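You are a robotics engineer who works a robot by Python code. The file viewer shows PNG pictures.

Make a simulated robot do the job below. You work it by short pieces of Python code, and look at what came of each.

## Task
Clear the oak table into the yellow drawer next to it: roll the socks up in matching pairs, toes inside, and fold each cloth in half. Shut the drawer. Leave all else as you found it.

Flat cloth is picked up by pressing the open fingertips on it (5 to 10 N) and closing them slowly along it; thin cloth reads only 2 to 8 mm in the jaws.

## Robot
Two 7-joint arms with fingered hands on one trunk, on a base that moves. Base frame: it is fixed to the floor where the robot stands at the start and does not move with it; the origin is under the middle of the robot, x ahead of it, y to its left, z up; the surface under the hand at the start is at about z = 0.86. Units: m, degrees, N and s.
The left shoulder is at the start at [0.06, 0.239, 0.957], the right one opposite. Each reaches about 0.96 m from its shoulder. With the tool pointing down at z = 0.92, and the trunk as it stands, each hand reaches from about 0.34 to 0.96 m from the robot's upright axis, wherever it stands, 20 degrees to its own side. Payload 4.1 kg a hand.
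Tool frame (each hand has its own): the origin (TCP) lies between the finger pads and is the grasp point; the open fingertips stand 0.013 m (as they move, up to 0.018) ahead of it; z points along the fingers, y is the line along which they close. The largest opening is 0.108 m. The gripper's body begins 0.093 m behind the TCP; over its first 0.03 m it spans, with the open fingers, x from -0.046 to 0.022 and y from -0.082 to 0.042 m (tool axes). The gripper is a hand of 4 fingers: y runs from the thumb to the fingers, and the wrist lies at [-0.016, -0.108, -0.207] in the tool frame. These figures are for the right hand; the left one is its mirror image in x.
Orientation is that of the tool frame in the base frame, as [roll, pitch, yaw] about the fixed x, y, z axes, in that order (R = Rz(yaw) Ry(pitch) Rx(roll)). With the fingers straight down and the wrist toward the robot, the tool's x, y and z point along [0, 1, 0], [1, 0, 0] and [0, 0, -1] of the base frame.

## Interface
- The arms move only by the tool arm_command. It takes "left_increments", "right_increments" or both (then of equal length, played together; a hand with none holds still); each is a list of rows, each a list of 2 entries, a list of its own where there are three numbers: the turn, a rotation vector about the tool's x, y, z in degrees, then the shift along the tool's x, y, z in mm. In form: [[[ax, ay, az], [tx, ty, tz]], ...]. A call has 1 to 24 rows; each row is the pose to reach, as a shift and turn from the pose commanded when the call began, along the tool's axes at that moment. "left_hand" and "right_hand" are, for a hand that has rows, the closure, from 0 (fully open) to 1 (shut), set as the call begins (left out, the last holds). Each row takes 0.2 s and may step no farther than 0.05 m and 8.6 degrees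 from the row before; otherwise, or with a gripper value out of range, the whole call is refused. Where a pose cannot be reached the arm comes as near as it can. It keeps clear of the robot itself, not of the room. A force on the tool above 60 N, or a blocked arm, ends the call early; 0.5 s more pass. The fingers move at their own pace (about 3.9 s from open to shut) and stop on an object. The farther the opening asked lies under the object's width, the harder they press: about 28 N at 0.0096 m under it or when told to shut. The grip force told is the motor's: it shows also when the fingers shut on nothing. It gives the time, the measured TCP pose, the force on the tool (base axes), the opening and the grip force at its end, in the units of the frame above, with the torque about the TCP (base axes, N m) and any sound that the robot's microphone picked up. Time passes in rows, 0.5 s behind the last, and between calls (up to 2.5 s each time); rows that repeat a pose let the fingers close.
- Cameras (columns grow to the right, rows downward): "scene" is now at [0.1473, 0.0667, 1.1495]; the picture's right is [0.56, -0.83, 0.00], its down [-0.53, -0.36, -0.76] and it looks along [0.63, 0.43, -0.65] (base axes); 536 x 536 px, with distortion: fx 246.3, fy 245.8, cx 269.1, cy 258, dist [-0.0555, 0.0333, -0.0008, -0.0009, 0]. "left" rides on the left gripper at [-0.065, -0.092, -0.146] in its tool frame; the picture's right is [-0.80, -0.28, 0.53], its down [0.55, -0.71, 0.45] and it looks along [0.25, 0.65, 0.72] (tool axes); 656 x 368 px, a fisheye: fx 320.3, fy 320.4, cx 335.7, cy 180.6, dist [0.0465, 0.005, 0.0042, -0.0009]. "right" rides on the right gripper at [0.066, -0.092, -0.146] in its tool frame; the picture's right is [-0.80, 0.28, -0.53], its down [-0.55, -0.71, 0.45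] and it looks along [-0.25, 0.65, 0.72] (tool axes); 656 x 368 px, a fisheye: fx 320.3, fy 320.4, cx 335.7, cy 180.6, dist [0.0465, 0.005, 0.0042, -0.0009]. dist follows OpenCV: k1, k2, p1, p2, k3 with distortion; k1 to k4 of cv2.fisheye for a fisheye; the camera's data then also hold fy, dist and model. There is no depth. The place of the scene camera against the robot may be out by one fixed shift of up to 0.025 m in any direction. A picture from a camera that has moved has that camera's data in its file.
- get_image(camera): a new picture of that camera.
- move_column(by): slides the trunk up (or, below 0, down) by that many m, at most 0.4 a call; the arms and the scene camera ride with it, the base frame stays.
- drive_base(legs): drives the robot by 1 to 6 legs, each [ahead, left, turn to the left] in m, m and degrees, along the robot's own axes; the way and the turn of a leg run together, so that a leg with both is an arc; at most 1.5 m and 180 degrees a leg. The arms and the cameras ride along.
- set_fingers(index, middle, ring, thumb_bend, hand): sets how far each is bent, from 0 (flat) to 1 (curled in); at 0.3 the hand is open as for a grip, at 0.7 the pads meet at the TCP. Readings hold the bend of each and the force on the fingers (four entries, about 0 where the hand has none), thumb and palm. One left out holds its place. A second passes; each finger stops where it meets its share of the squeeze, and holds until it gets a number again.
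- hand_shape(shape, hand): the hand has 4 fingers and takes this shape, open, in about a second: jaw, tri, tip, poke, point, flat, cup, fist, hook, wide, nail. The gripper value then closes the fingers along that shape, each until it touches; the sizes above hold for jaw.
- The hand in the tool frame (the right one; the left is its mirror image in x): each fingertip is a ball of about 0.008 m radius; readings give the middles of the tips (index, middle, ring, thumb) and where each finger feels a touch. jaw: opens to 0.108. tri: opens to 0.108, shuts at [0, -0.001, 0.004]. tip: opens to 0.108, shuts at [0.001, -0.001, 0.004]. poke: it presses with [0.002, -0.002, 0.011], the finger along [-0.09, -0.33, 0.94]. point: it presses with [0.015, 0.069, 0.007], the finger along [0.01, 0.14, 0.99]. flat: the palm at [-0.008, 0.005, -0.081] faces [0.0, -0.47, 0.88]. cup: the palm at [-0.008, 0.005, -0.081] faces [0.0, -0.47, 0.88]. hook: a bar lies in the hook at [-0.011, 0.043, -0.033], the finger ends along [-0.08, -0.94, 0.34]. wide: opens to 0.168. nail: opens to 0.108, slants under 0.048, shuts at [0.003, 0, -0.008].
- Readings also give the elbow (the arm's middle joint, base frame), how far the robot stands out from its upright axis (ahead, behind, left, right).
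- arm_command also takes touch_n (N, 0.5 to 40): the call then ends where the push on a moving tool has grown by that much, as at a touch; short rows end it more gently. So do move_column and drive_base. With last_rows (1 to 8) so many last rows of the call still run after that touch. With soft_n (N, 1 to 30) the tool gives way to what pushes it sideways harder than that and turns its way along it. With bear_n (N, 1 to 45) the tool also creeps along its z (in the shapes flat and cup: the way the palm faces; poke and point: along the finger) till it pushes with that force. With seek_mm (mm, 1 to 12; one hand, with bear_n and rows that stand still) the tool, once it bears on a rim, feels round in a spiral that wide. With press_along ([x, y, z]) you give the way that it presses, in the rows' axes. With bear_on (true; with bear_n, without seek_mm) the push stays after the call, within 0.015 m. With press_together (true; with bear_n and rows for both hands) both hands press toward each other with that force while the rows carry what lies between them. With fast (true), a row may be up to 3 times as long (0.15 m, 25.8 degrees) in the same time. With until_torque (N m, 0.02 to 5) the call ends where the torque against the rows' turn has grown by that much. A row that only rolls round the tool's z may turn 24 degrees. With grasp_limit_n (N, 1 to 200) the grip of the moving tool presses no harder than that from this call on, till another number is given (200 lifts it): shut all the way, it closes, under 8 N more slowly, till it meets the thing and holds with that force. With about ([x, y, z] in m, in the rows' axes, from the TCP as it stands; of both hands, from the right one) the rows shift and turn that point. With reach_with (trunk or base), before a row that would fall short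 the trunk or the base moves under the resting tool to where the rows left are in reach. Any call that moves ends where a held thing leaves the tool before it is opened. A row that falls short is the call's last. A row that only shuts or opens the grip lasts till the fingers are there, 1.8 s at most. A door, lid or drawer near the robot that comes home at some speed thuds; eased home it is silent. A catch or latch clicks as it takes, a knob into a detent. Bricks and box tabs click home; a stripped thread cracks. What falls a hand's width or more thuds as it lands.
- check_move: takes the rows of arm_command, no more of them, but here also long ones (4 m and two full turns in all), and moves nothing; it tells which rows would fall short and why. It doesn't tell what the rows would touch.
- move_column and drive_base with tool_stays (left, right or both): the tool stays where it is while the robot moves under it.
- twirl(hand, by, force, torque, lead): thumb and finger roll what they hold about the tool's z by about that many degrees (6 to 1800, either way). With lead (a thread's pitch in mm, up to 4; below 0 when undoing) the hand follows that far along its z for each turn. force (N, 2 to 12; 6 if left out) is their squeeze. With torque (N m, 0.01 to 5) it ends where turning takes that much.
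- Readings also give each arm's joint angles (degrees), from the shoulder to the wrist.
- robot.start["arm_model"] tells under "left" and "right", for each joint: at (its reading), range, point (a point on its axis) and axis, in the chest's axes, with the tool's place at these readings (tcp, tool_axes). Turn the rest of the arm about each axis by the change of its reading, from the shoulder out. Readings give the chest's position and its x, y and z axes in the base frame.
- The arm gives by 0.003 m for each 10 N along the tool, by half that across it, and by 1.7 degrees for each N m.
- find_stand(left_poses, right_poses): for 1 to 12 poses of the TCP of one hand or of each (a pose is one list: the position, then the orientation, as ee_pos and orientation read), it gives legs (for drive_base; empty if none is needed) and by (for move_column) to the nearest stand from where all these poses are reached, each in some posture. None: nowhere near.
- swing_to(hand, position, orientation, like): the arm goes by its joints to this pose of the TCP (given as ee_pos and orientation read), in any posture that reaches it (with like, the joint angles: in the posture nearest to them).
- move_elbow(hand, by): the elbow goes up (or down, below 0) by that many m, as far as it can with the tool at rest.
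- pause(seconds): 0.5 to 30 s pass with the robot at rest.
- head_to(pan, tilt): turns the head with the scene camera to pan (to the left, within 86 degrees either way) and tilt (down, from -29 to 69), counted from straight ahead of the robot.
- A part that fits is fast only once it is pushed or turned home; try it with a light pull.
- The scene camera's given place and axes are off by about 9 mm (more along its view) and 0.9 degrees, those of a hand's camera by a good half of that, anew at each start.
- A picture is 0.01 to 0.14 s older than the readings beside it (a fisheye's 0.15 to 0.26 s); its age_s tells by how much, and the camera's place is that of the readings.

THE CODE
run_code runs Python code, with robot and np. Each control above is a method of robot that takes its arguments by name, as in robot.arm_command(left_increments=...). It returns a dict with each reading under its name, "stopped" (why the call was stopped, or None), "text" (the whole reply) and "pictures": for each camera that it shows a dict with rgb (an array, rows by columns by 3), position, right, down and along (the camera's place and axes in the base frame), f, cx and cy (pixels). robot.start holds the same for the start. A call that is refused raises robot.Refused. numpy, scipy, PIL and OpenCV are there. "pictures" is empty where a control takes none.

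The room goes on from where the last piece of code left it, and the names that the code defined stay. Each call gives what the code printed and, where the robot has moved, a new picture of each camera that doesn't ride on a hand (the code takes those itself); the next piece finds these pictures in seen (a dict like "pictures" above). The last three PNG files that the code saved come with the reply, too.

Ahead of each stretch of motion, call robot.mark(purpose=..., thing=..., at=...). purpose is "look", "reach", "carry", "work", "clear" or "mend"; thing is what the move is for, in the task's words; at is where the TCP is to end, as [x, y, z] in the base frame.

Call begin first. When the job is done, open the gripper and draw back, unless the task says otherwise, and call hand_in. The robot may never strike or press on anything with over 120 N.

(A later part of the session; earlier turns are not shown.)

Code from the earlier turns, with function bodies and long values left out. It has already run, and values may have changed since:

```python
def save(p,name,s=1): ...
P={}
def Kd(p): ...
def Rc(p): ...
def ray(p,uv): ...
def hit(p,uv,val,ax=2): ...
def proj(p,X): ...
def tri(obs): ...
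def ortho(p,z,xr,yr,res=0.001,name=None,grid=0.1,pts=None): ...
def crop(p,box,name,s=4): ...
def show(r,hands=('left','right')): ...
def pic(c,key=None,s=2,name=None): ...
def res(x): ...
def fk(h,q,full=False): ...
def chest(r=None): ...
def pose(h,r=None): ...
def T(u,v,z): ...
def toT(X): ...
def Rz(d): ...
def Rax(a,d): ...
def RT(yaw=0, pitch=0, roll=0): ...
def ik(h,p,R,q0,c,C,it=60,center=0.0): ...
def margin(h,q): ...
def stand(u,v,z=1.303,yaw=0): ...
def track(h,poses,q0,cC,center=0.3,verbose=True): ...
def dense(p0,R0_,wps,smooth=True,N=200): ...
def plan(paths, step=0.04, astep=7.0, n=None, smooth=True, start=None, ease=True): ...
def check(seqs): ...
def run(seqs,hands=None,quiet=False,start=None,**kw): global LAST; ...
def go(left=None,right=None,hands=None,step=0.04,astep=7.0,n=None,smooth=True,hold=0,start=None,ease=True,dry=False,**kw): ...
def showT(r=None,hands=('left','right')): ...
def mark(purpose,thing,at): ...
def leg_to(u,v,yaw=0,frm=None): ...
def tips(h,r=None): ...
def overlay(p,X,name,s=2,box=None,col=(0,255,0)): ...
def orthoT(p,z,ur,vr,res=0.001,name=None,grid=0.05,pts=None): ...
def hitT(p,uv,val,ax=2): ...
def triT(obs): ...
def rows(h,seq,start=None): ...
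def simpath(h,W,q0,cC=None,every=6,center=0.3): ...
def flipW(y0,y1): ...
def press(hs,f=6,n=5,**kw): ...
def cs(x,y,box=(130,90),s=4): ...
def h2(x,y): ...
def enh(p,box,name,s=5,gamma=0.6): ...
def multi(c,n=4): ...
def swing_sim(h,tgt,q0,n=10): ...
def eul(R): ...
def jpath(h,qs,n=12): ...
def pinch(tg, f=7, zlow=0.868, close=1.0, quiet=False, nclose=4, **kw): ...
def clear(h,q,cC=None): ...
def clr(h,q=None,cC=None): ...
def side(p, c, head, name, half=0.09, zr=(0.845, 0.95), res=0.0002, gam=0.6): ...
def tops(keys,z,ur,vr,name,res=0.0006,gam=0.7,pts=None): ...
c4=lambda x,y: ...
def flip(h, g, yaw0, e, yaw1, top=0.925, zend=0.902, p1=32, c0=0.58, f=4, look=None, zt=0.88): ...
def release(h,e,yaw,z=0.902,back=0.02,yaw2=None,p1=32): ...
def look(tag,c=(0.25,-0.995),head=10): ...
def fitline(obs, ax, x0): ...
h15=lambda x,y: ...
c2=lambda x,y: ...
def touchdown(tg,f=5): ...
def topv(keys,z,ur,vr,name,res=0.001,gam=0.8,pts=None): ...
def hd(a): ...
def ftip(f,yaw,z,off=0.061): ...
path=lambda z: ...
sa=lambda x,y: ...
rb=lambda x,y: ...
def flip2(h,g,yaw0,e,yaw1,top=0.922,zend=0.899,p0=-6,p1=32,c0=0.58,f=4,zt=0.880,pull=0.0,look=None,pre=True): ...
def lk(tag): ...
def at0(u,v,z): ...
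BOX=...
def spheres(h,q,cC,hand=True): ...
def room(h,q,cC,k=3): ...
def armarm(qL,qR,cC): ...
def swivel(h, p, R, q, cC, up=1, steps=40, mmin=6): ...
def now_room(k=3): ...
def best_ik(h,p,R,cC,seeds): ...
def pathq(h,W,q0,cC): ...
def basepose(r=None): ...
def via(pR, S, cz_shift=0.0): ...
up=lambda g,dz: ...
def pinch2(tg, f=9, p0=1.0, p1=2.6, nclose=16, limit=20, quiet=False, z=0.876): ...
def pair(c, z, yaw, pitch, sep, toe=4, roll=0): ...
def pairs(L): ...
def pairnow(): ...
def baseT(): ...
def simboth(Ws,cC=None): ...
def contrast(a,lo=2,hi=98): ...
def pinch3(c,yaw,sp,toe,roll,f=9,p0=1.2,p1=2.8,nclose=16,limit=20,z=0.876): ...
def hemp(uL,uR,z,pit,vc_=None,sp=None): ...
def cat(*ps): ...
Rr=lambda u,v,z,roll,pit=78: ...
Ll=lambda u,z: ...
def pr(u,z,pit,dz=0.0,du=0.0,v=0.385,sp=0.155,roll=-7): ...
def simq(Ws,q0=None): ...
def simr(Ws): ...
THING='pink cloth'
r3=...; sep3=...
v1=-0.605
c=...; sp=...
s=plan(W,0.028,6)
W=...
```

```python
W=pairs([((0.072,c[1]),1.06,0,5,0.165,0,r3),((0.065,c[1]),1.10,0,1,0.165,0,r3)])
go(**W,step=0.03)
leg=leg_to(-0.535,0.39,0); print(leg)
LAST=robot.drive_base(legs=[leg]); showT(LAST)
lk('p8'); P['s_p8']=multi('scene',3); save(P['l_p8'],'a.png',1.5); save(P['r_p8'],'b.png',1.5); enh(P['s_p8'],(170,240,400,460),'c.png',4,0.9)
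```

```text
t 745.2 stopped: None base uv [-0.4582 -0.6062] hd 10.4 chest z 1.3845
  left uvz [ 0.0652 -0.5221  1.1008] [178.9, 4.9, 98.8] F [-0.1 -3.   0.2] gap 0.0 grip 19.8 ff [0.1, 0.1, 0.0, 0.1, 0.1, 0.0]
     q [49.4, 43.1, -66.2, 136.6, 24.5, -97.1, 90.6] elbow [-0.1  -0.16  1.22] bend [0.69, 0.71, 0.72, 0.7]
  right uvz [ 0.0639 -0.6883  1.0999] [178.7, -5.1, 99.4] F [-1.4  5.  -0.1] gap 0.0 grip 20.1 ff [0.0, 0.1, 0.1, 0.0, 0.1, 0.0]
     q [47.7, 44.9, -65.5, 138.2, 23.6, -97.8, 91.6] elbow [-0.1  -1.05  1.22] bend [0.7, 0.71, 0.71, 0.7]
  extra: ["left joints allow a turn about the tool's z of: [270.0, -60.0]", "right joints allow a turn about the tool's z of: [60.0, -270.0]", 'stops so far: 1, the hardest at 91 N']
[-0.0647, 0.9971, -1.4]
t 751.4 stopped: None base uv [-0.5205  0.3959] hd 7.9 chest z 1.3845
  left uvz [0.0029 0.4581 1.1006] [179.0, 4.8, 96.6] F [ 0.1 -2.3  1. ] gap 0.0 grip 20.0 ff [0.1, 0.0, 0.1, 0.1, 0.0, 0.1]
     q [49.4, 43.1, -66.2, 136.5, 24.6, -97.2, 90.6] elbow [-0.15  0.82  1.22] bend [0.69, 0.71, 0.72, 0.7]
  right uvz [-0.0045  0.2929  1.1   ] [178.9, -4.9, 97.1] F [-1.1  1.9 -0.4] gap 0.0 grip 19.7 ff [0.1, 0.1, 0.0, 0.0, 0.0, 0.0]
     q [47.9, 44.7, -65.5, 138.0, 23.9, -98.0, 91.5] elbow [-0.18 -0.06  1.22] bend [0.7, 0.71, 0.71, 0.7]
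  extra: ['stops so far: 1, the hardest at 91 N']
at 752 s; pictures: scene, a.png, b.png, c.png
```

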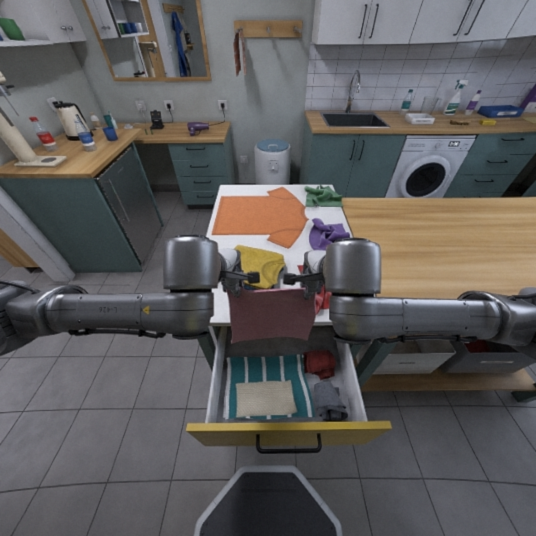

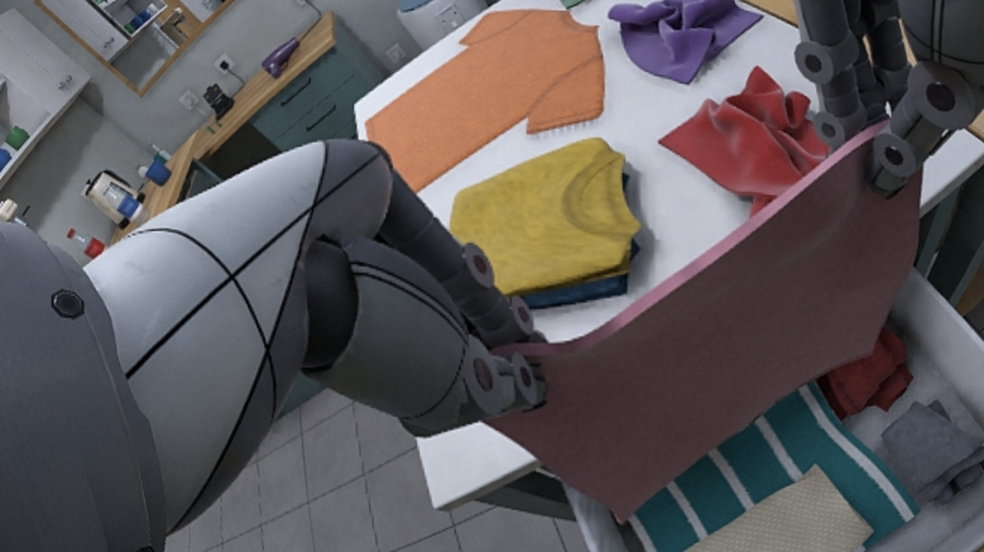

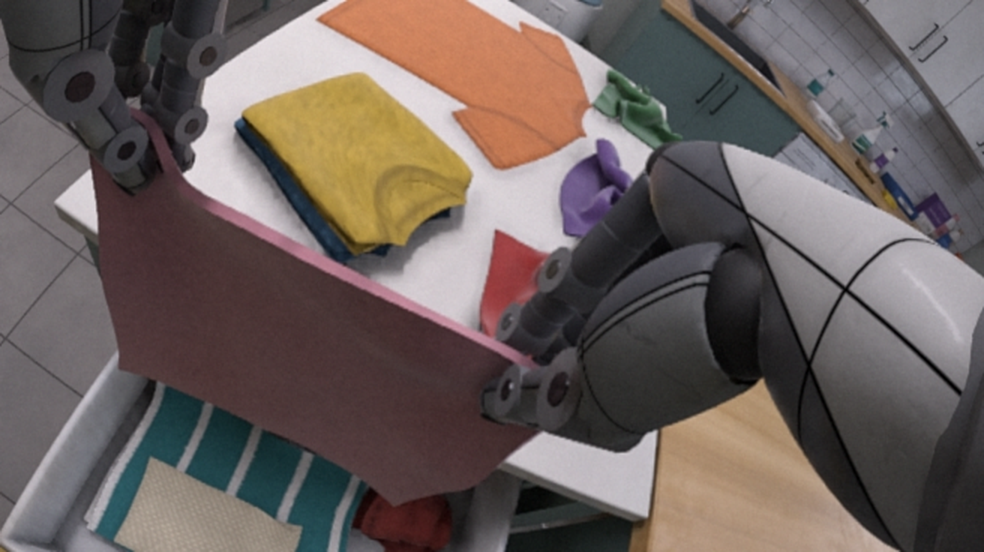

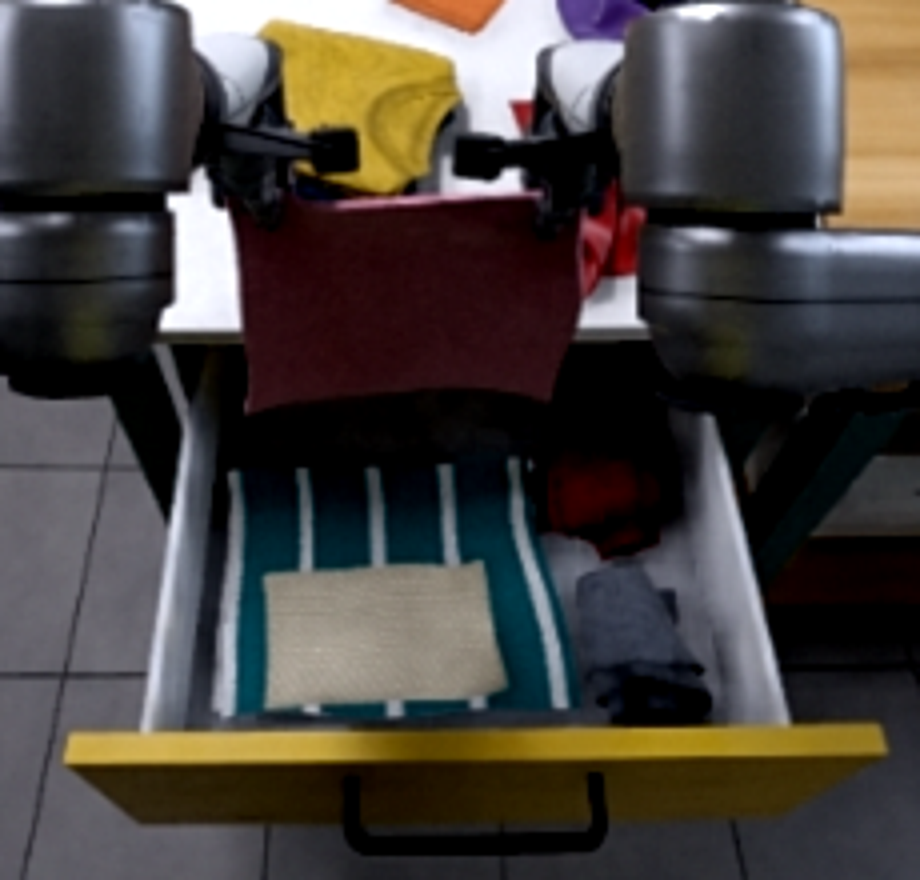

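```python
for a,b_ in (((622,524),(120,368)),((872,355),(394,506))):
    print(triT([(P['l_p8'],np.array(a)/1.5),(P['r_p8'],np.array(b_)/1.5)]))
for k,pp,h in (('r_p8',[[533,360],[497,342]],'right'),('l_p8',[[885,123],[850,143]],'right'),('l_p8',[[492,352],[530,347]],'left'),('r_p8',[[135,110],[160,135]],'left')):
    p,R=pose(h); cam=P[k]; d=ray(cam,np.array(pp)/1.5)@R; o=(np.array(cam['position'])-p)@R
    print(k,h,np.round(o+d*((0.0-o[1])/d[:,1])[:,None],4).tolist())
pp_=lambda u,z,pit,dz=0.0,du=0.0,v=0.393: pr(u,z,pit,dz,du,v=v,sp=0.164,roll=-5)
LAST=robot.move_elbow(hand='left',by=0.2)
LAST=robot.move_elbow(hand='right',by=0.2); showT(LAST)
W=cat(pp_(-0.018,1.0,3,v=0.385),pp_(-0.022,0.90,7),pp_(-0.02,0.848,10)); simr(W)
s=plan(W,0.03,5)
if 'every row' in check(s):
    run(s); now_room()
    lk('p9'); P['s_p9']=multi('scene',3); save(P['l_p9'],'a.png',1.5); save(P['r_p9'],'b.png',1.5); enh(P['s_p9'],(190,300,370,440),'c.png',6,0.8)
```

```text
(array([-0.0371,  0.4811,  0.9126]), [0.0005, 0.0005])
(array([-0.0269,  0.2672,  0.8908]), [0.0015, 0.0015])
r_p8 right [[-0.0026, 0.0, -0.0133], [0.012, 0.0, -0.0108]]
l_p8 right [[-0.0079, 0.0, -0.0106], [0.0116, 0.0, -0.0109]]
l_p8 left [[-0.0051, 0.0, -0.014], [-0.0155, 0.0, -0.0036]]
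r_p8 left [[0.0035, 0.0, -0.0151], [-0.0092, 0.0, -0.0094]]
t 755.4 stopped: None base uv [-0.5205  0.3959] hd 7.9 chest z 1.3845
  left uvz [0.003  0.4578 1.1007] [178.9, 4.8, 96.7] F [-1.  -0.6  1.2] gap 0.0 grip 20.5 ff [0.0, 0.0, 0.0, 0.0, 0.1, 0.0]
     q [84.6, 51.9, -106.0, 137.8, 28.4, -75.5, 121.2] elbow [-0.09  0.81  1.42] bend [0.69, 0.71, 0.72, 0.7]
  right uvz [-0.0046  0.2936  1.0997] [178.8, -5.0, 97.1] F [-0.7  2.2 -0.1] gap 0.0 grip 20.1 ff [0.1, 0.0, 0.0, 0.1, 0.0, 0.1]
     q [83.4, 53.9, -106.0, 139.3, 27.3, -76.7, 122.1] elbow [-0.12 -0.06  1.42] bend [0.7, 0.71, 0.71, 0.7]
  extra: ['stops so far: 1, the hardest at 91 N']
left [(np.float64(0.0), (0.181, 'fing', 'white')), (np.float64(0.0), (0.087, 'fing', 'white')), (np.float64(0.0), (0.041, 'fing', 'white'))]
right [(np.float64(0.0), (0.181, 'fing', 'white')), (np.float64(0.0), (0.087, 'fing', 'white')), (np.float64(0.0), (0.041, 'fing', 'white'))]
check: every row is in reach
left fingertips at the last pose, as now bent (base frame): [[0.407, 0.479, 0.845], [0.403, 0.495, 0.843], [0.399, 0.514, 0.845], [0.393, 0.484, 0.843]]
right fingertips at the last pose, as now bent (base frame): [[0.43, 0.333, 0.845], [0.433, 0.313, 0.843], [0.433, 0.298, 0.845], [0.418, 0.323, 0.843]]
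t 758.3 stopped: None base uv [-0.5205  0.3959] hd 7.9 chest z 1.384
  left uvz [-0.0214  0.4748  0.8473] [170.2, 4.7, 97.9] F [-1.2 -2.5  1.2] gap 0.0 grip 19.8 ff [0.0, 0.1, 0.0, 0.0, 0.0, 0.0]
     q [56.7, 37.3, -118.9, 108.7, -9.8, -74.5, 134.7] elbow [-0.13  0.79  1.22] bend [0.69, 0.71, 0.72, 0.7]
  right uvz [-0.0212  0.3103  0.848 ] [170.4, -4.7, 99.8] F [-0.8  1.9 -0.6] gap 0.0 grip 20.8 ff [0.1, 0.0, 0.0, 0.0, 0.1, 0.1]
     q [56.7, 35.8, -117.6, 107.7, -9.2, -73.3, 132.5] elbow [-0.14 -0.01  1.22] bend [0.7, 0.71, 0.71, 0.7]
  extra: ["left joints allow a turn about the tool's z of: [70.0, -60.0]", "right joints allow a turn about the tool's z of: [60.0, -70.0]", 'stops so far: 1, the hardest at 91 N']
left [(0.044, 'fing', 'white'), (0.085, 'knuck', 'white'), (0.103, 'fing', 'cabL')]
right [(0.044, 'fing', 'white'), (0.085, 'knuck', 'white'), (0.104, 'palm', 'white')]
arm-arm (0.005, 'cam', 'cam')
at 759 s; pictures: scene, a.png, b.png, c.png
```

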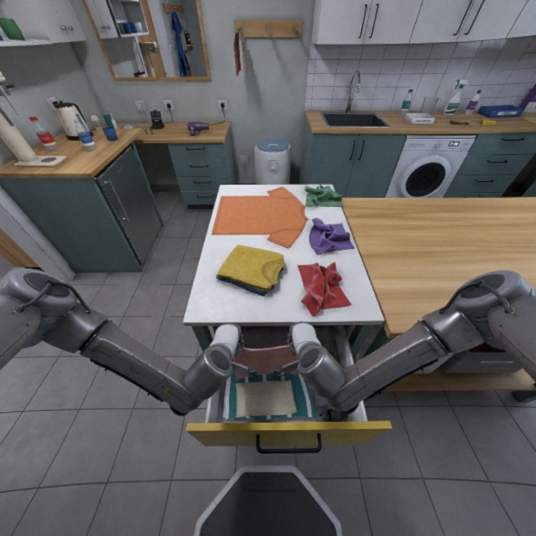

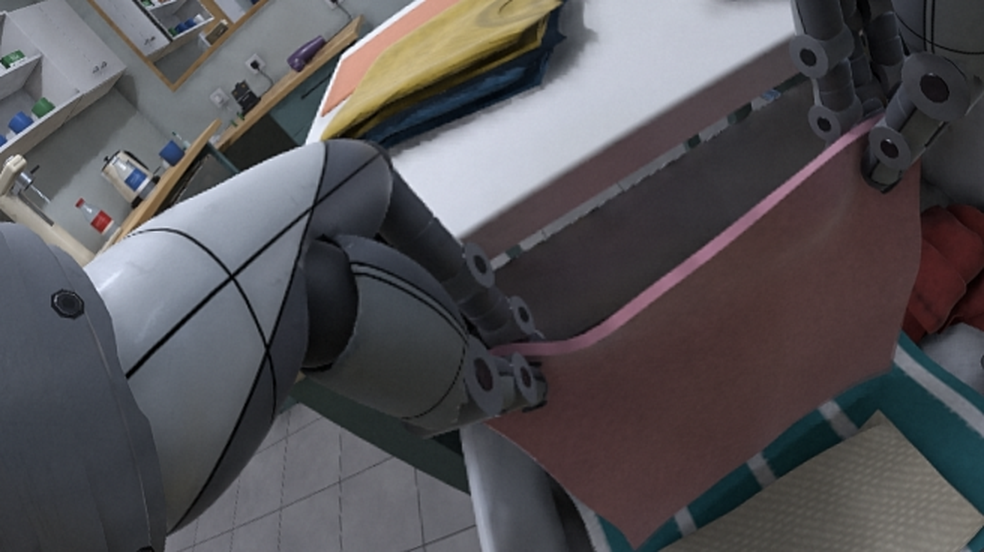

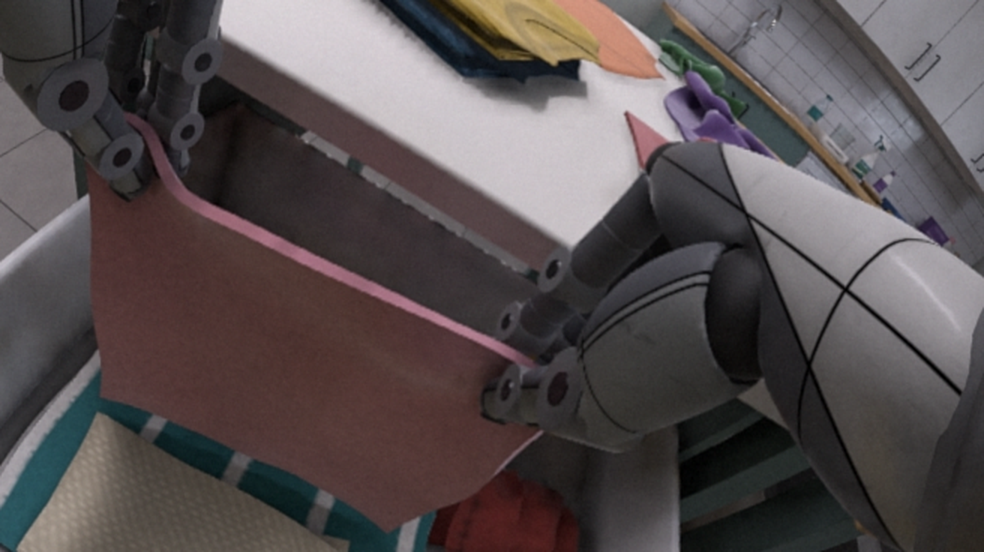

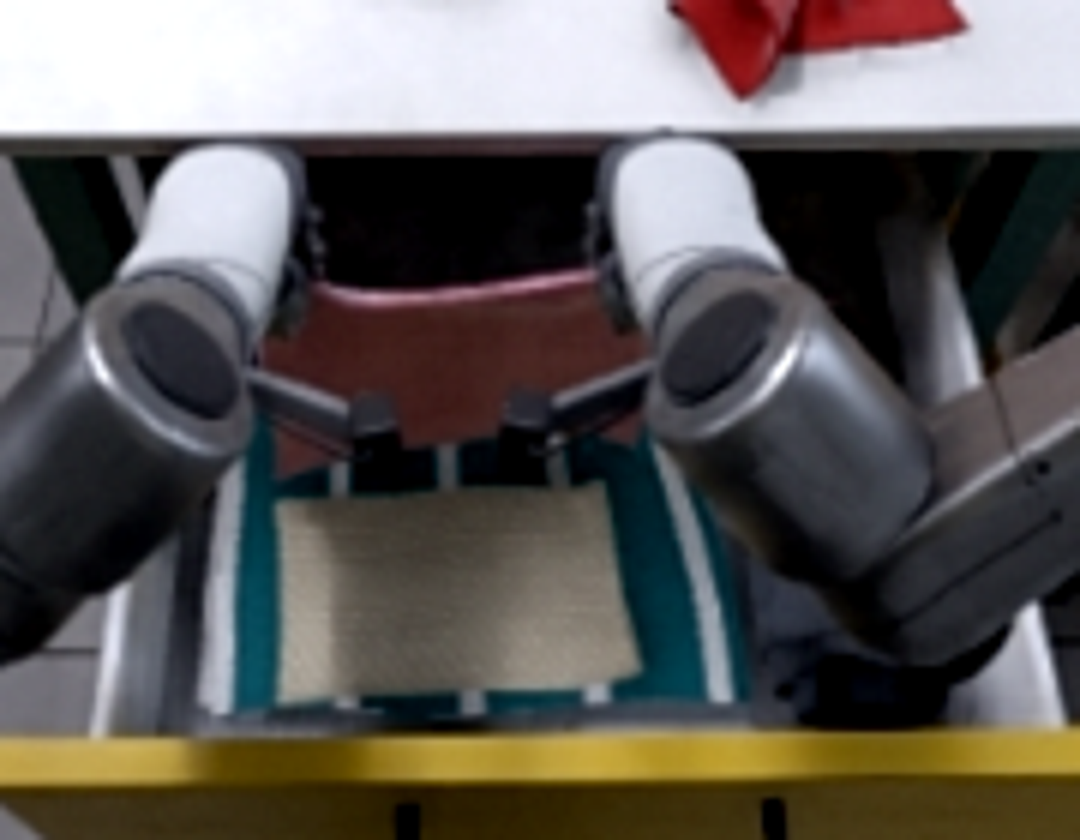

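```python
W=cat(pp_(-0.003,0.841,13,du=0.006),pp_(-0.004,0.829,12,du=0.006),pp_(-0.024,0.817,7,du=0.005),pp_(-0.057,0.799,0,du=0.003),pp_(-0.092,0.768,-10),pp_(-0.102,0.742,-16)); simr(W)
s=plan(W,0.011,3.5)
if 'every row' in check(s):
    mark('work',THING,T(-0.04,0.393,0.66))
    run(s); now_room()
    lk('p10'); P['s_p10']=multi('scene',3); save(P['l_p10'],'a.png',1.5); save(P['r_p10'],'b.png',1.5); topv(['l_p10','r_p10','s_p10'],0.632,(-0.22,0.08),(0.2,0.56),'c.png',res=0.0007)
```

```text
left [(np.float64(0.0), (0.031, 'fing', 'white')), (np.float64(0.0), (0.018, 'fing', 'white')), (np.float64(0.0), (0.016, 'fing', 'white')), (np.float64(0.0), (0.041, 'fing', 'white')), (np.float64(0.0), (0.063, 'fing', 'wallL')), (np.float64(0.0), (0.04, 'fing', 'wallL'))]
right [(np.float64(0.0), (0.032, 'fing', 'white')), (np.float64(0.0), (0.021, 'fing', 'white')), (np.float64(0.0), (0.02, 'fing', 'white')), (np.float64(0.0), (0.044, 'fing', 'white')), (np.float64(0.0), (0.071, 'fing', 'white')), (np.float64(0.0), (0.069, 'thumb', 'panel'))]
check: every row is in reach
left fingertips at the last pose, as now bent (base frame): [[0.326, 0.466, 0.738], [0.321, 0.481, 0.737], [0.318, 0.5, 0.74], [0.313, 0.471, 0.742]]
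right fingertips at the last pose, as now bent (base frame): [[0.349, 0.321, 0.737], [0.351, 0.301, 0.736], [0.352, 0.286, 0.739], [0.337, 0.311, 0.741]]
t 762.7 stopped: None base uv [-0.5205  0.3959] hd 7.9 chest z 1.3844
  left uvz [-0.1006  0.4743  0.7428] [-164.3, 5.2, 100.7] F [-0.4  0.4  1.1] gap 0.0 grip 20.6 ff [0.0, 0.0, 0.0, 0.0, 0.0, 0.1]
     q [53.6, 32.9, -120.9, 100.2, 9.1, -54.7, 131.1] elbow [-0.14  0.77  1.19] bend [0.69, 0.71, 0.72, 0.7]
  right uvz [-0.101   0.3116  0.7419] [-164.4, -5.0, 97.6] F [-0.5  1.2 -0.9] gap 0.0 grip 20.3 ff [0.0, 0.0, 0.1, 0.1, 0.0, 0.1]
     q [53.6, 31.2, -120.0, 99.0, 10.2, -54.4, 128.1] elbow [-0.15  0.02  1.19] bend [0.7, 0.71, 0.71, 0.7]
  extra: ["left joints allow a turn about the tool's z of: [360.0, -60.0]", "right joints allow a turn about the tool's z of: [60.0, -360.0]", 'stops so far: 1, the hardest at 91 N']
left [(0.042, 'fing', 'wallL'), (0.069, 'thumb', 'panel'), (0.071, 'knuck', 'wallL')]
right [(0.068, 'thumb', 'panel'), (0.069, 'cap', 'panel'), (0.075, 'knuck', 'white')]
arm-arm (0.005, 'cam', 'cam')
at 763 s; pictures: scene, a.png, b.png, c.png
```

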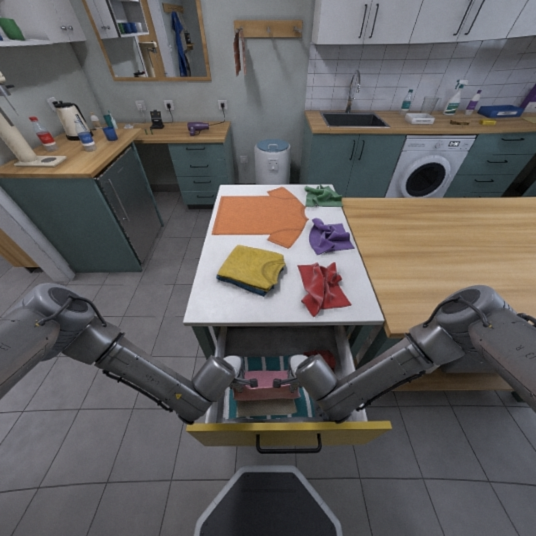

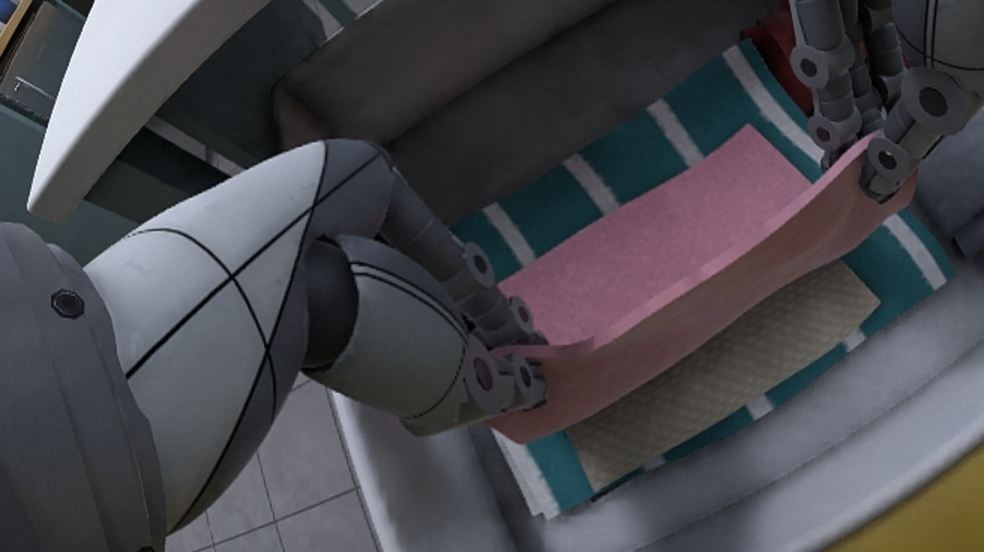

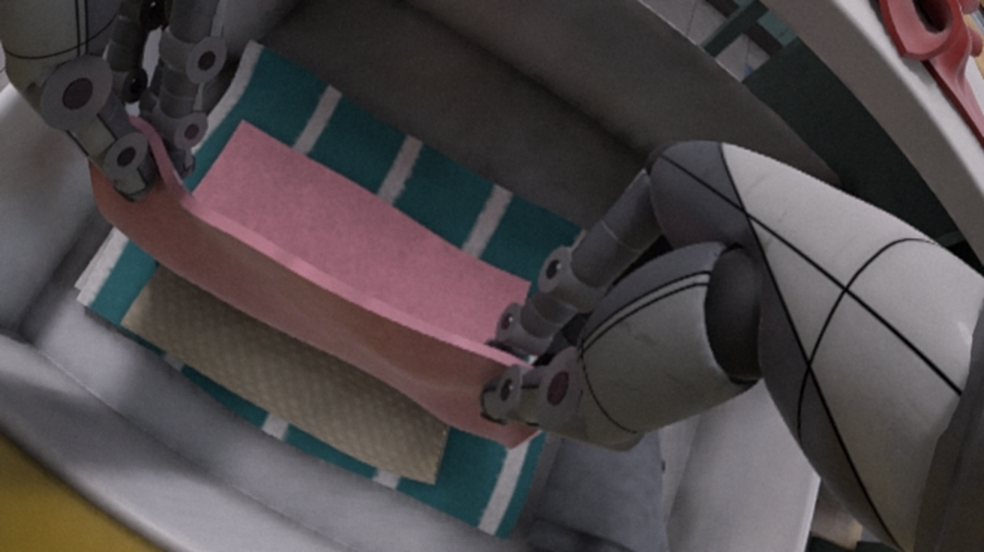

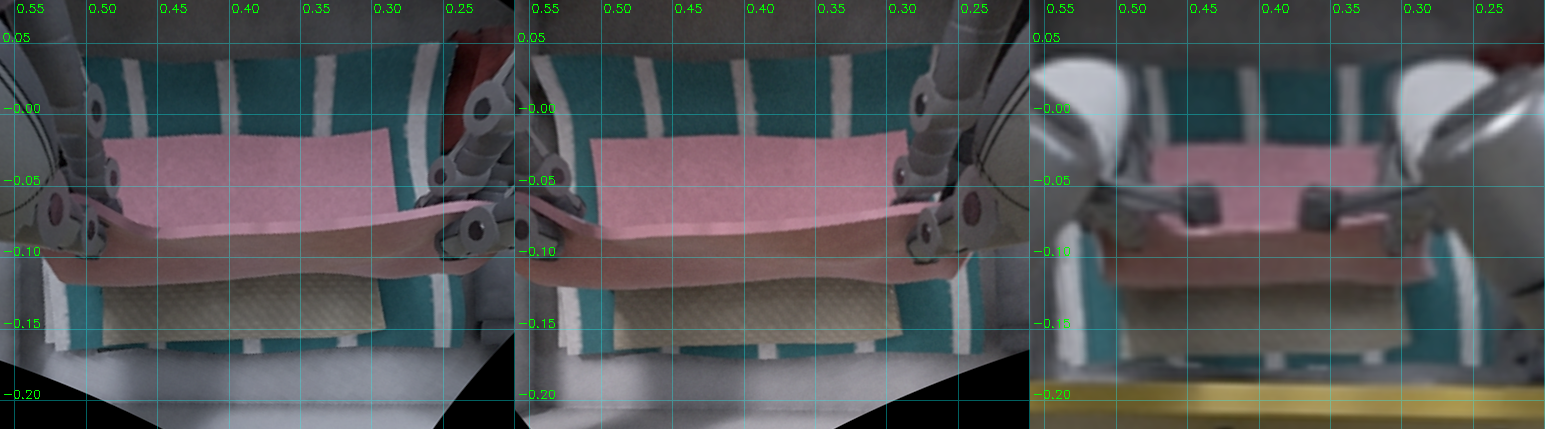

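```python
W=cat(pp_(-0.09,0.708,-22,v=0.395),pp_(-0.062,0.677,-26,du=-0.004,v=0.397),pp_(-0.038,0.657,-27,du=-0.007,v=0.397)); simr(W)
s=plan(W,0.011,3.5)
if 'every row' in check(s):
    run(s); now_room()
    lk('p11'); P['s_p11']=multi('scene',3); save(P['l_p11'],'a.png',1.5); save(P['r_p11'],'b.png',1.5); topv(['l_p11','r_p11','s_p11'],0.636,(-0.22,0.08),(0.2,0.56),'c.png',res=0.0007)
```

```text
left [(np.float64(0.0), (0.029, 'fing', 'wallL')), (np.float64(0.0), (0.018, 'knuck', 'wallL')), (np.float64(0.0), (0.018, 'knuck', 'wallL'))]
right [(np.float64(0.0), (0.051, 'cap', 'panel')), (np.float64(0.0), (0.041, 'palm', 'white')), (np.float64(0.0), (0.032, 'palm', 'white'))]
check: every row is in reach
left fingertips at the last pose, as now bent (base frame): [[0.384, 0.48, 0.651], [0.378, 0.495, 0.651], [0.375, 0.514, 0.654], [0.37, 0.485, 0.658]]
right fingertips at the last pose, as now bent (base frame): [[0.413, 0.335, 0.652], [0.415, 0.315, 0.651], [0.417, 0.3, 0.654], [0.402, 0.325, 0.658]]
t 765.5 stopped: None base uv [-0.5205  0.3959] hd 7.9 chest z 1.3843
  left uvz [-0.0418  0.4792  0.6564] [-152.8, 4.3, 101.3] F [-0.3  0.   1.2] gap 0.0 grip 20.1 ff [0.1, 0.1, 0.1, 0.0, 0.0, 0.1]
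     q [54.6, 21.5, -125.0, 71.7, 37.0, -29.9, 113.5] elbow [-0.13  0.7   1.17] bend [0.69, 0.71, 0.72, 0.7]
  right uvz [-0.0342  0.3154  0.6566] [-153.0, -4.5, 96.6] F [-0.3  1.2 -0.3] gap 0.0 grip 19.6 ff [0.0, 0.1, 0.0, 0.0, 0.0, 0.0]
     q [55.1, 18.0, -124.2, 68.4, 41.5, -29.7, 108.2] elbow [-0.14  0.1   1.16] bend [0.7, 0.71, 0.71, 0.7]
  extra: ["left joints allow a turn about the tool's z of: [70.0, -50.0]", "right joints allow a turn about the tool's z of: [40.0, -60.0]", 'stops so far: 1, the hardest at 91 N']
left [(0.018, 'knuck', 'wallL'), (0.023, 'palm', 'wallL'), (0.027, 'fing', 'wallL')]
right [(0.032, 'palm', 'white'), (0.047, 'wrist', 'white'), (0.049, 'j7', 'white')]
arm-arm (0.005, 'cam', 'cam')
at 766 s; pictures: scene, a.png, b.png, c.png
```

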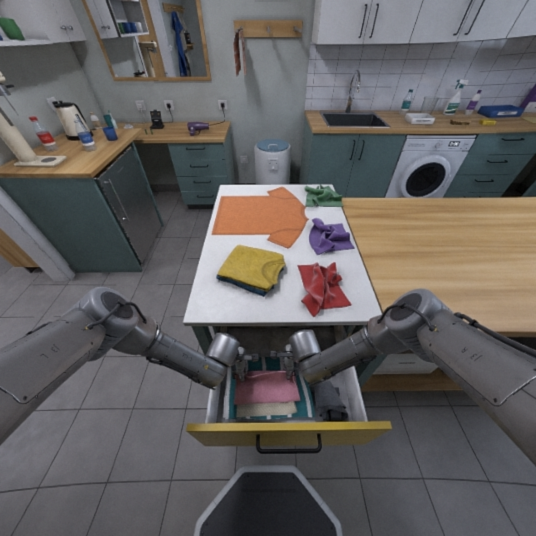

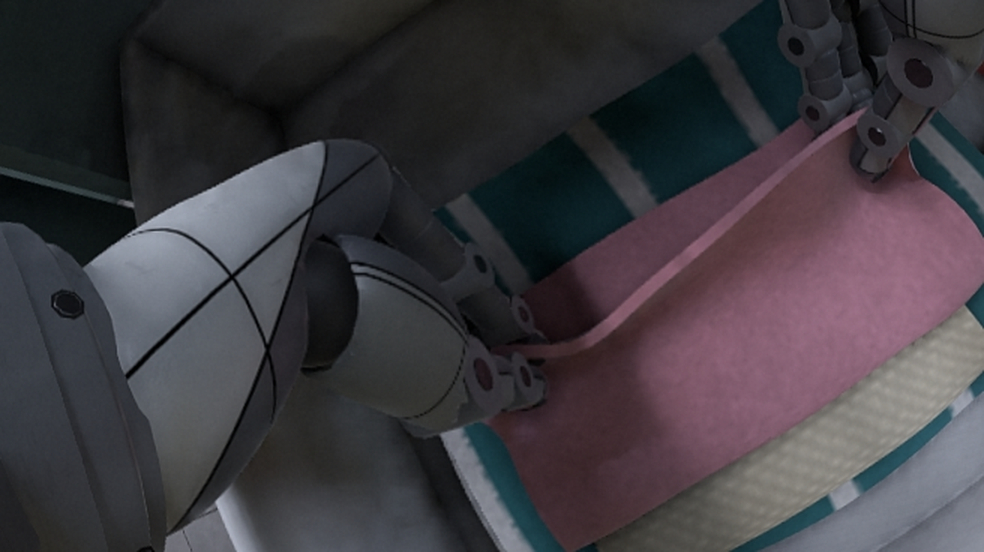

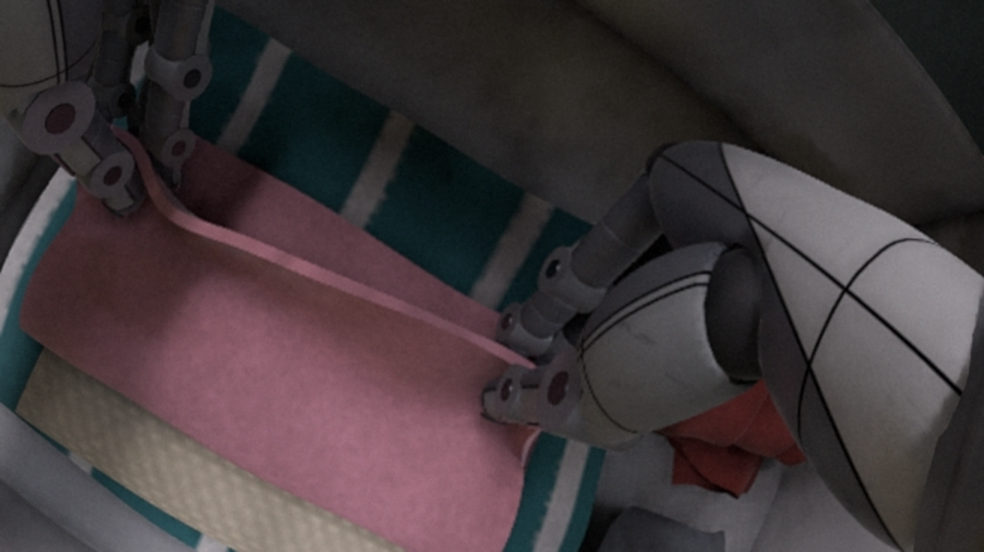

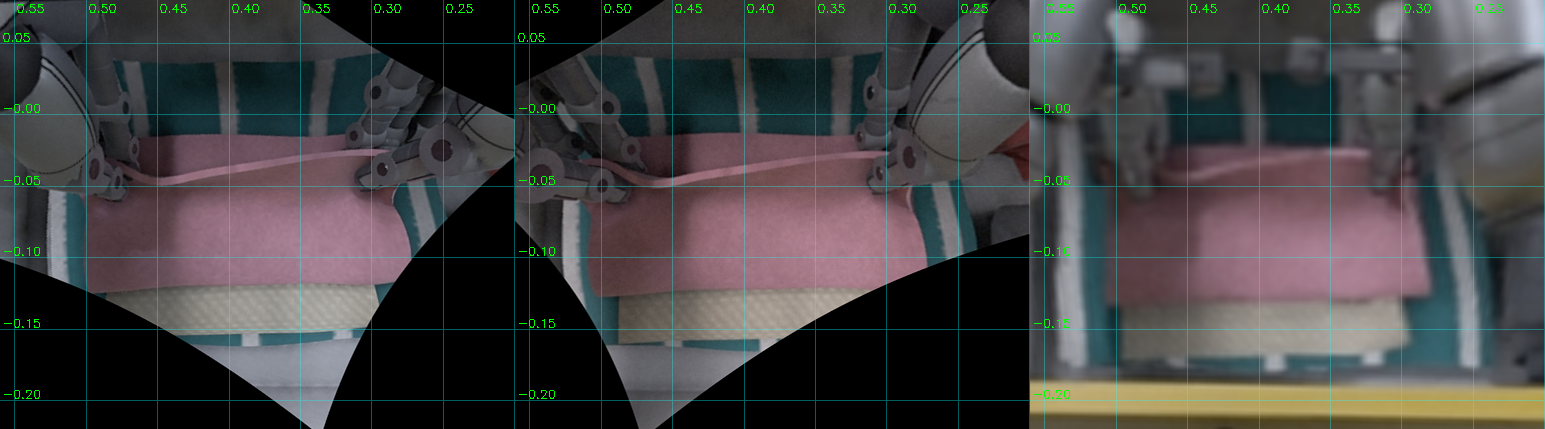

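```python
mark('clear',THING,T(-0.08,0.393,0.80))
W=cat(pp_(-0.030,0.669,-22,du=-0.005,v=0.396)); simr(W)
go(**W,n=7,hold=1,hands={'left':0.5,'right':0.5},quiet=True)
W=cat(pp_(-0.036,0.692,-14,v=0.394),pp_(-0.06,0.735,-12,v=0.393),pp_(-0.085,0.80,-14,v=0.393)); simr(W)
go(**W,step=0.02); now_room()
lk('p12'); P['s_p12']=multi('scene',3); save(P['l_p12'],'a.png',1.5); save(P['r_p12'],'b.png',1.5); topv(['l_p12','r_p12','s_p12'],0.64,(-0.22,0.10),(0.1,0.56),'c.png',res=0.0008)
```

```text
left [(np.float64(0.0), (0.019, 'knuck', 'wallL'))]
right [(np.float64(0.0), (0.027, 'palm', 'white'))]
left [(np.float64(0.0), (0.029, 'palm', 'white')), (np.float64(0.0), (0.038, 'fing', 'wallL')), (np.float64(0.0), (0.059, 'fing', 'white'))]
right [(np.float64(0.0), (0.029, 'palm', 'white')), (np.float64(0.0), (0.038, 'knuck', 'white')), (np.float64(0.0), (0.059, 'fing', 'white'))]
t 769.5 stopped: None base uv [-0.5205  0.3959] hd 7.9 chest z 1.3851
  left uvz [-0.0858  0.4744  0.7999] [-166.1, 4.9, 100.2] F [-0.3  0.6 -0.1] gap 0.0532 grip 0.1 ff [0.0, 0.1, 0.1, 0.1, 0.1, 0.0]
     q [56.6, 37.2, -117.4, 109.3, 11.3, -60.4, 127.2] elbow [-0.13  0.79  1.22] bend [0.5, 0.5, 0.5, 0.52]
  right uvz [-0.086   0.3101  0.8003] [-166.1, -5.1, 97.8] F [-0.6 -0.1 -0.9] gap 0.0536 grip 0.1 ff [0.1, 0.0, 0.0, 0.1, 0.1, 0.0]
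     q [56.7, 35.8, -116.4, 108.3, 12.2, -59.9, 124.7] elbow [-0.14 -0.01  1.22] bend [0.5, 0.5, 0.5, 0.5]
  extra: ["left joints allow a turn about the tool's z of: [360.0, -60.0]", "right joints allow a turn about the tool's z of: [60.0, -360.0]", 'stops so far: 1, the hardest at 91 N']
left [(0.063, 'fing', 'white'), (0.068, 'knuck', 'white'), (0.089, 'fing', 'wallL')]
right [(0.062, 'fing', 'white'), (0.068, 'knuck', 'white'), (0.089, 'palm', 'white')]
arm-arm (0.006, 'cam', 'cam')
at 770 s; pictures: scene, a.png, b.png, c.png
```

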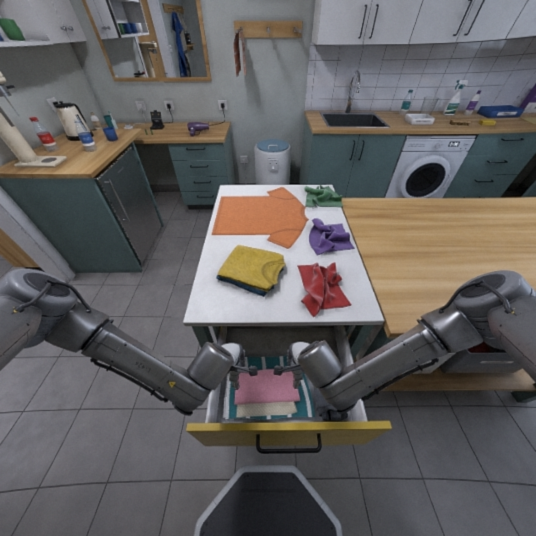

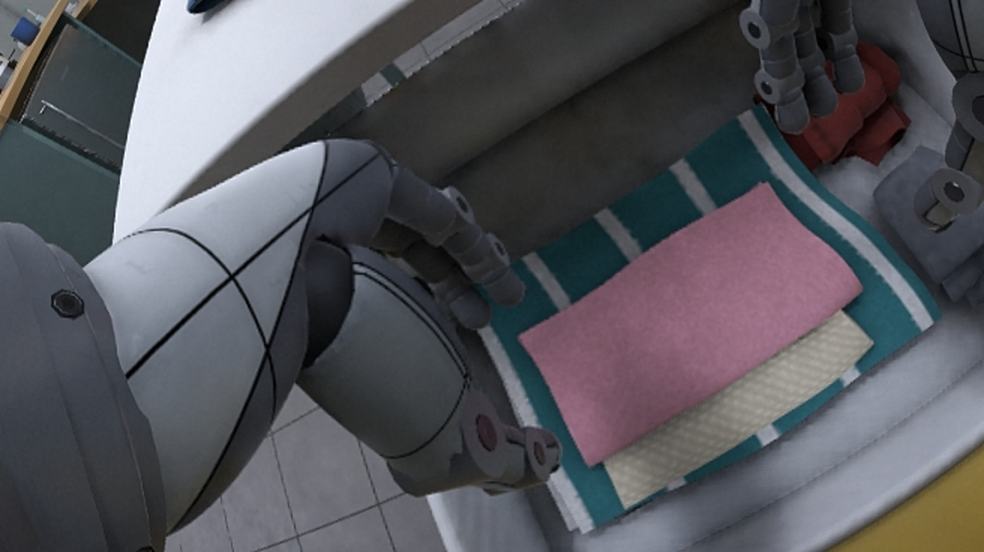

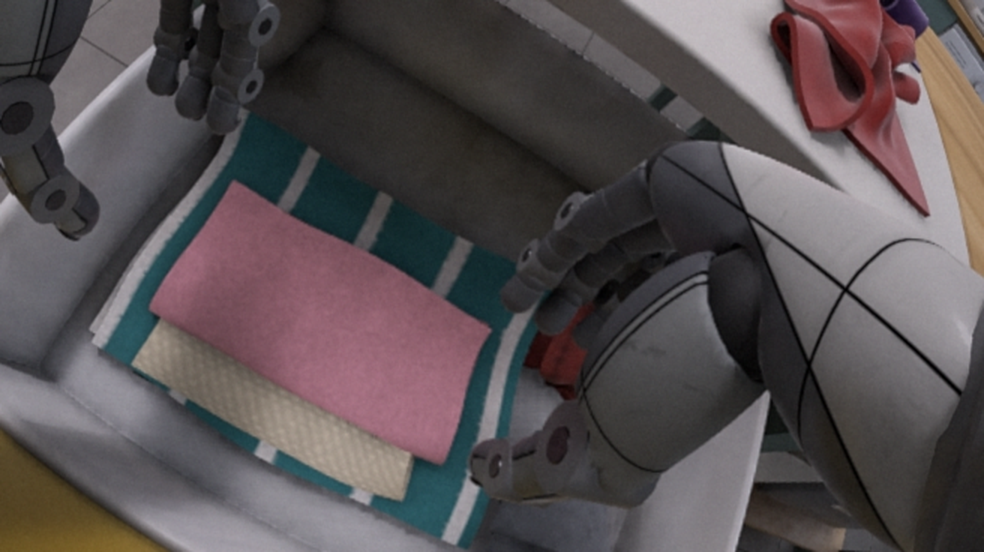

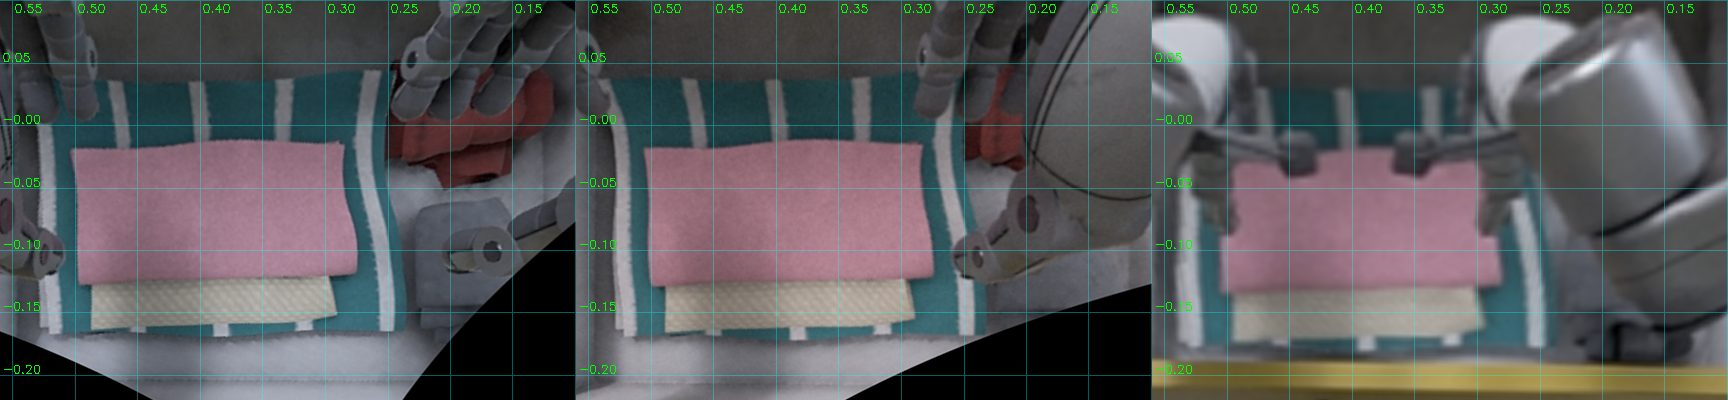

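```python
THING='yellow drawer'
Rr2=lambda u,v,z,pit,yaw=0,roll=0:(T(u,v,z),RT(yaw,pit,roll))
Wr=[Rr2(-0.08,0.28,0.88,-5,0,4),Rr2(-0.07,0.23,0.95,25,0,2),Rr2(-0.13,0.19,0.945,55),Rr2(-0.285,0.18,0.885,62),Rr2(-0.295,0.185,0.81,64),Rr2(-0.275,0.19,0.755,66)]
Ll2=lambda u,v,z,pit,roll=-4:(T(u,v,z),RT(0,pit,roll))
Wl=[Ll2(-0.08,0.48,0.88,-10),Ll2(-0.065,0.52,0.95,-6),Ll2(-0.055,0.56,0.985,-3),Ll2(-0.05,0.59,1.0,0),Ll2(-0.05,0.6,1.0,0),Ll2(-0.05,0.6,1.0,0)]
BOX['handle']=([-0.28,0.255,0.775],[-0.242,0.425,0.793])
s=plan({'left':Wl,'right':Wr},0.035,6); print(len(s['left']))
q=np.array(LAST['right_joint angles']); cC=chest()
for p,R in s['right']:
    q,e=ik('right',p,R,q,*cC,it=60); print(np.round(toT(p),3),round(e,3),np.round(q),room('right',q,cC,1))
check(s)
full={'right':s['right'][1::2]+[Rr2(u,0.19,0.755,68) for u in (-0.2,-0.1,0.0,0.055)]}
print(robot.check_move(right_increments=rows('right',full['right']))['text'][:600])
```

```text
22
[-0.084  0.3    0.829] 0.0 [  58.   38. -116.  113.   10.  -63.  125.] [(0.061, 'fing', 'white')]
[-0.082  0.29   0.856] 0.0 [  59.   41. -116.  118.    8.  -67.  126.] [(0.07, 'fing', 'white')]
[-0.08   0.281  0.879] 0.0 [  60.   44. -116.  122.    5.  -71.  126.] [(0.085, 'fing', 'white')]
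[-0.078  0.271  0.897] 0.0 [  59.   45. -117.  124.   -1.  -75.  126.] [(0.104, 'fing', 'white')]
[-0.075  0.261  0.916] 0.0 [  58.   47. -117.  127.   -8.  -80.  127.] [(0.124, 'fing', 'white')]
[-0.073  0.251  0.932] 0.0 [  56.   48. -118.  128.  -14.  -84.  127.] [(0.144, 'fing', 'white')]
[-0.071  0.241  0.944] 0.0 [  54.   49. -118.  128.  -22.  -88.  127.] [(0.161, 'fing', 'white')]
[-0.07   0.231  0.95 ] 0.0 [  51.   50. -119.  126.  -30.  -91.  127.] [(0.162, 'thumb', 'panel')]
[-0.073  0.222  0.95 ] 0.0 [  48.   50. -119.  123.  -38.  -94.  127.] [(0.143, 'cap', 'panel')]
[-0.082  0.211  0.949] 0.0 [  43.   49. -118.  120.  -47.  -97.  127.] [(0.124, 'cap', 'panel')]
[-0.097  0.202  0.948] 0.0 [  38.   49. -116.  116.  -56.  -99.  127.] [(0.109, 'cap', 'panel')]
[-0.115  0.194  0.946] 0.0 [  32.   49. -113.  112.  -65. -101.  126.] [(0.1, 'cap', 'panel')]
[-0.135  0.189  0.944] 0.0 [  26.   49. -110.  108.  -73. -102.  126.] [(0.098, 'thumb', 'panel')]
[-0.169  0.186  0.938] 0.0 [  20.   49. -108.  106.  -79. -103.  126.] [(0.088, 'thumb', 'panel')]
[-0.213  0.183  0.926] 0.0 [  13.   48. -105.  103.  -86. -103.  127.] [(0.082, 'thumb', 'panel')]
[-0.254  0.181  0.91 ] 0.0 [   6.   47. -102.   98.  -92. -104.  128.] [(0.091, 'thumb', 'panel')]
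[-0.28   0.18   0.893] 0.0 [   1.   45. -100.   93.  -96. -104.  131.] [(0.102, 'thumb', 'panel')]
[-0.289  0.181  0.87 ] 0.0 [  -1.   43.  -98.   86.  -98. -104.  135.] [(0.102, 'thumb', 'panel')]
[-0.294  0.183  0.837] 0.0 [  -3.   39.  -96.   77.  -99. -104.  140.] [(0.096, 'thumb', 'handle')]
[-0.295  0.185  0.805] 0.0 [  -4.   35.  -94.   68.  -99. -104.  145.] [(0.078, 'fing', 'panel')]
[-0.288  0.188  0.779] 0.0 [  -4.   31.  -92.   59.  -99. -105.  150.] [(0.06, 'fing', 'panel')]
[-0.275  0.19   0.755] 0.0 [  -3.   26.  -92.   50.  -98. -105.  155.] [(0.044, 'fing', 'panel')]
check: every row is in reach
left fingertips at the last pose, as now bent (base frame): [[0.39, 0.602, 0.997], [0.388, 0.62, 0.996], [0.385, 0.639, 0.999], [0.319, 0.603, 0.998]]
right fingertips at the last pose, as now bent (base frame): [[0.214, 0.176, 0.785], [0.216, 0.158, 0.786], [0.215, 0.14, 0.788], [0.186, 0.16, 0.722]]
right hand would fall short: row 15 (row 15: joint 7 at its end (1 is at the shoulder); short by 0.006 m and 0.0 degrees; another posture of the arm reaches the last pose; with reach_with the robot looks for a place from which the rows are in reach)
right fingertips at the last pose, as now bent (base frame): [[0.538, 0.229, 0.786], [0.54, 0.211, 0.786], [0.54, 0.193, 0.788], [0.513, 0.213, 0.722]]
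at 770 s; pictures: scene
```

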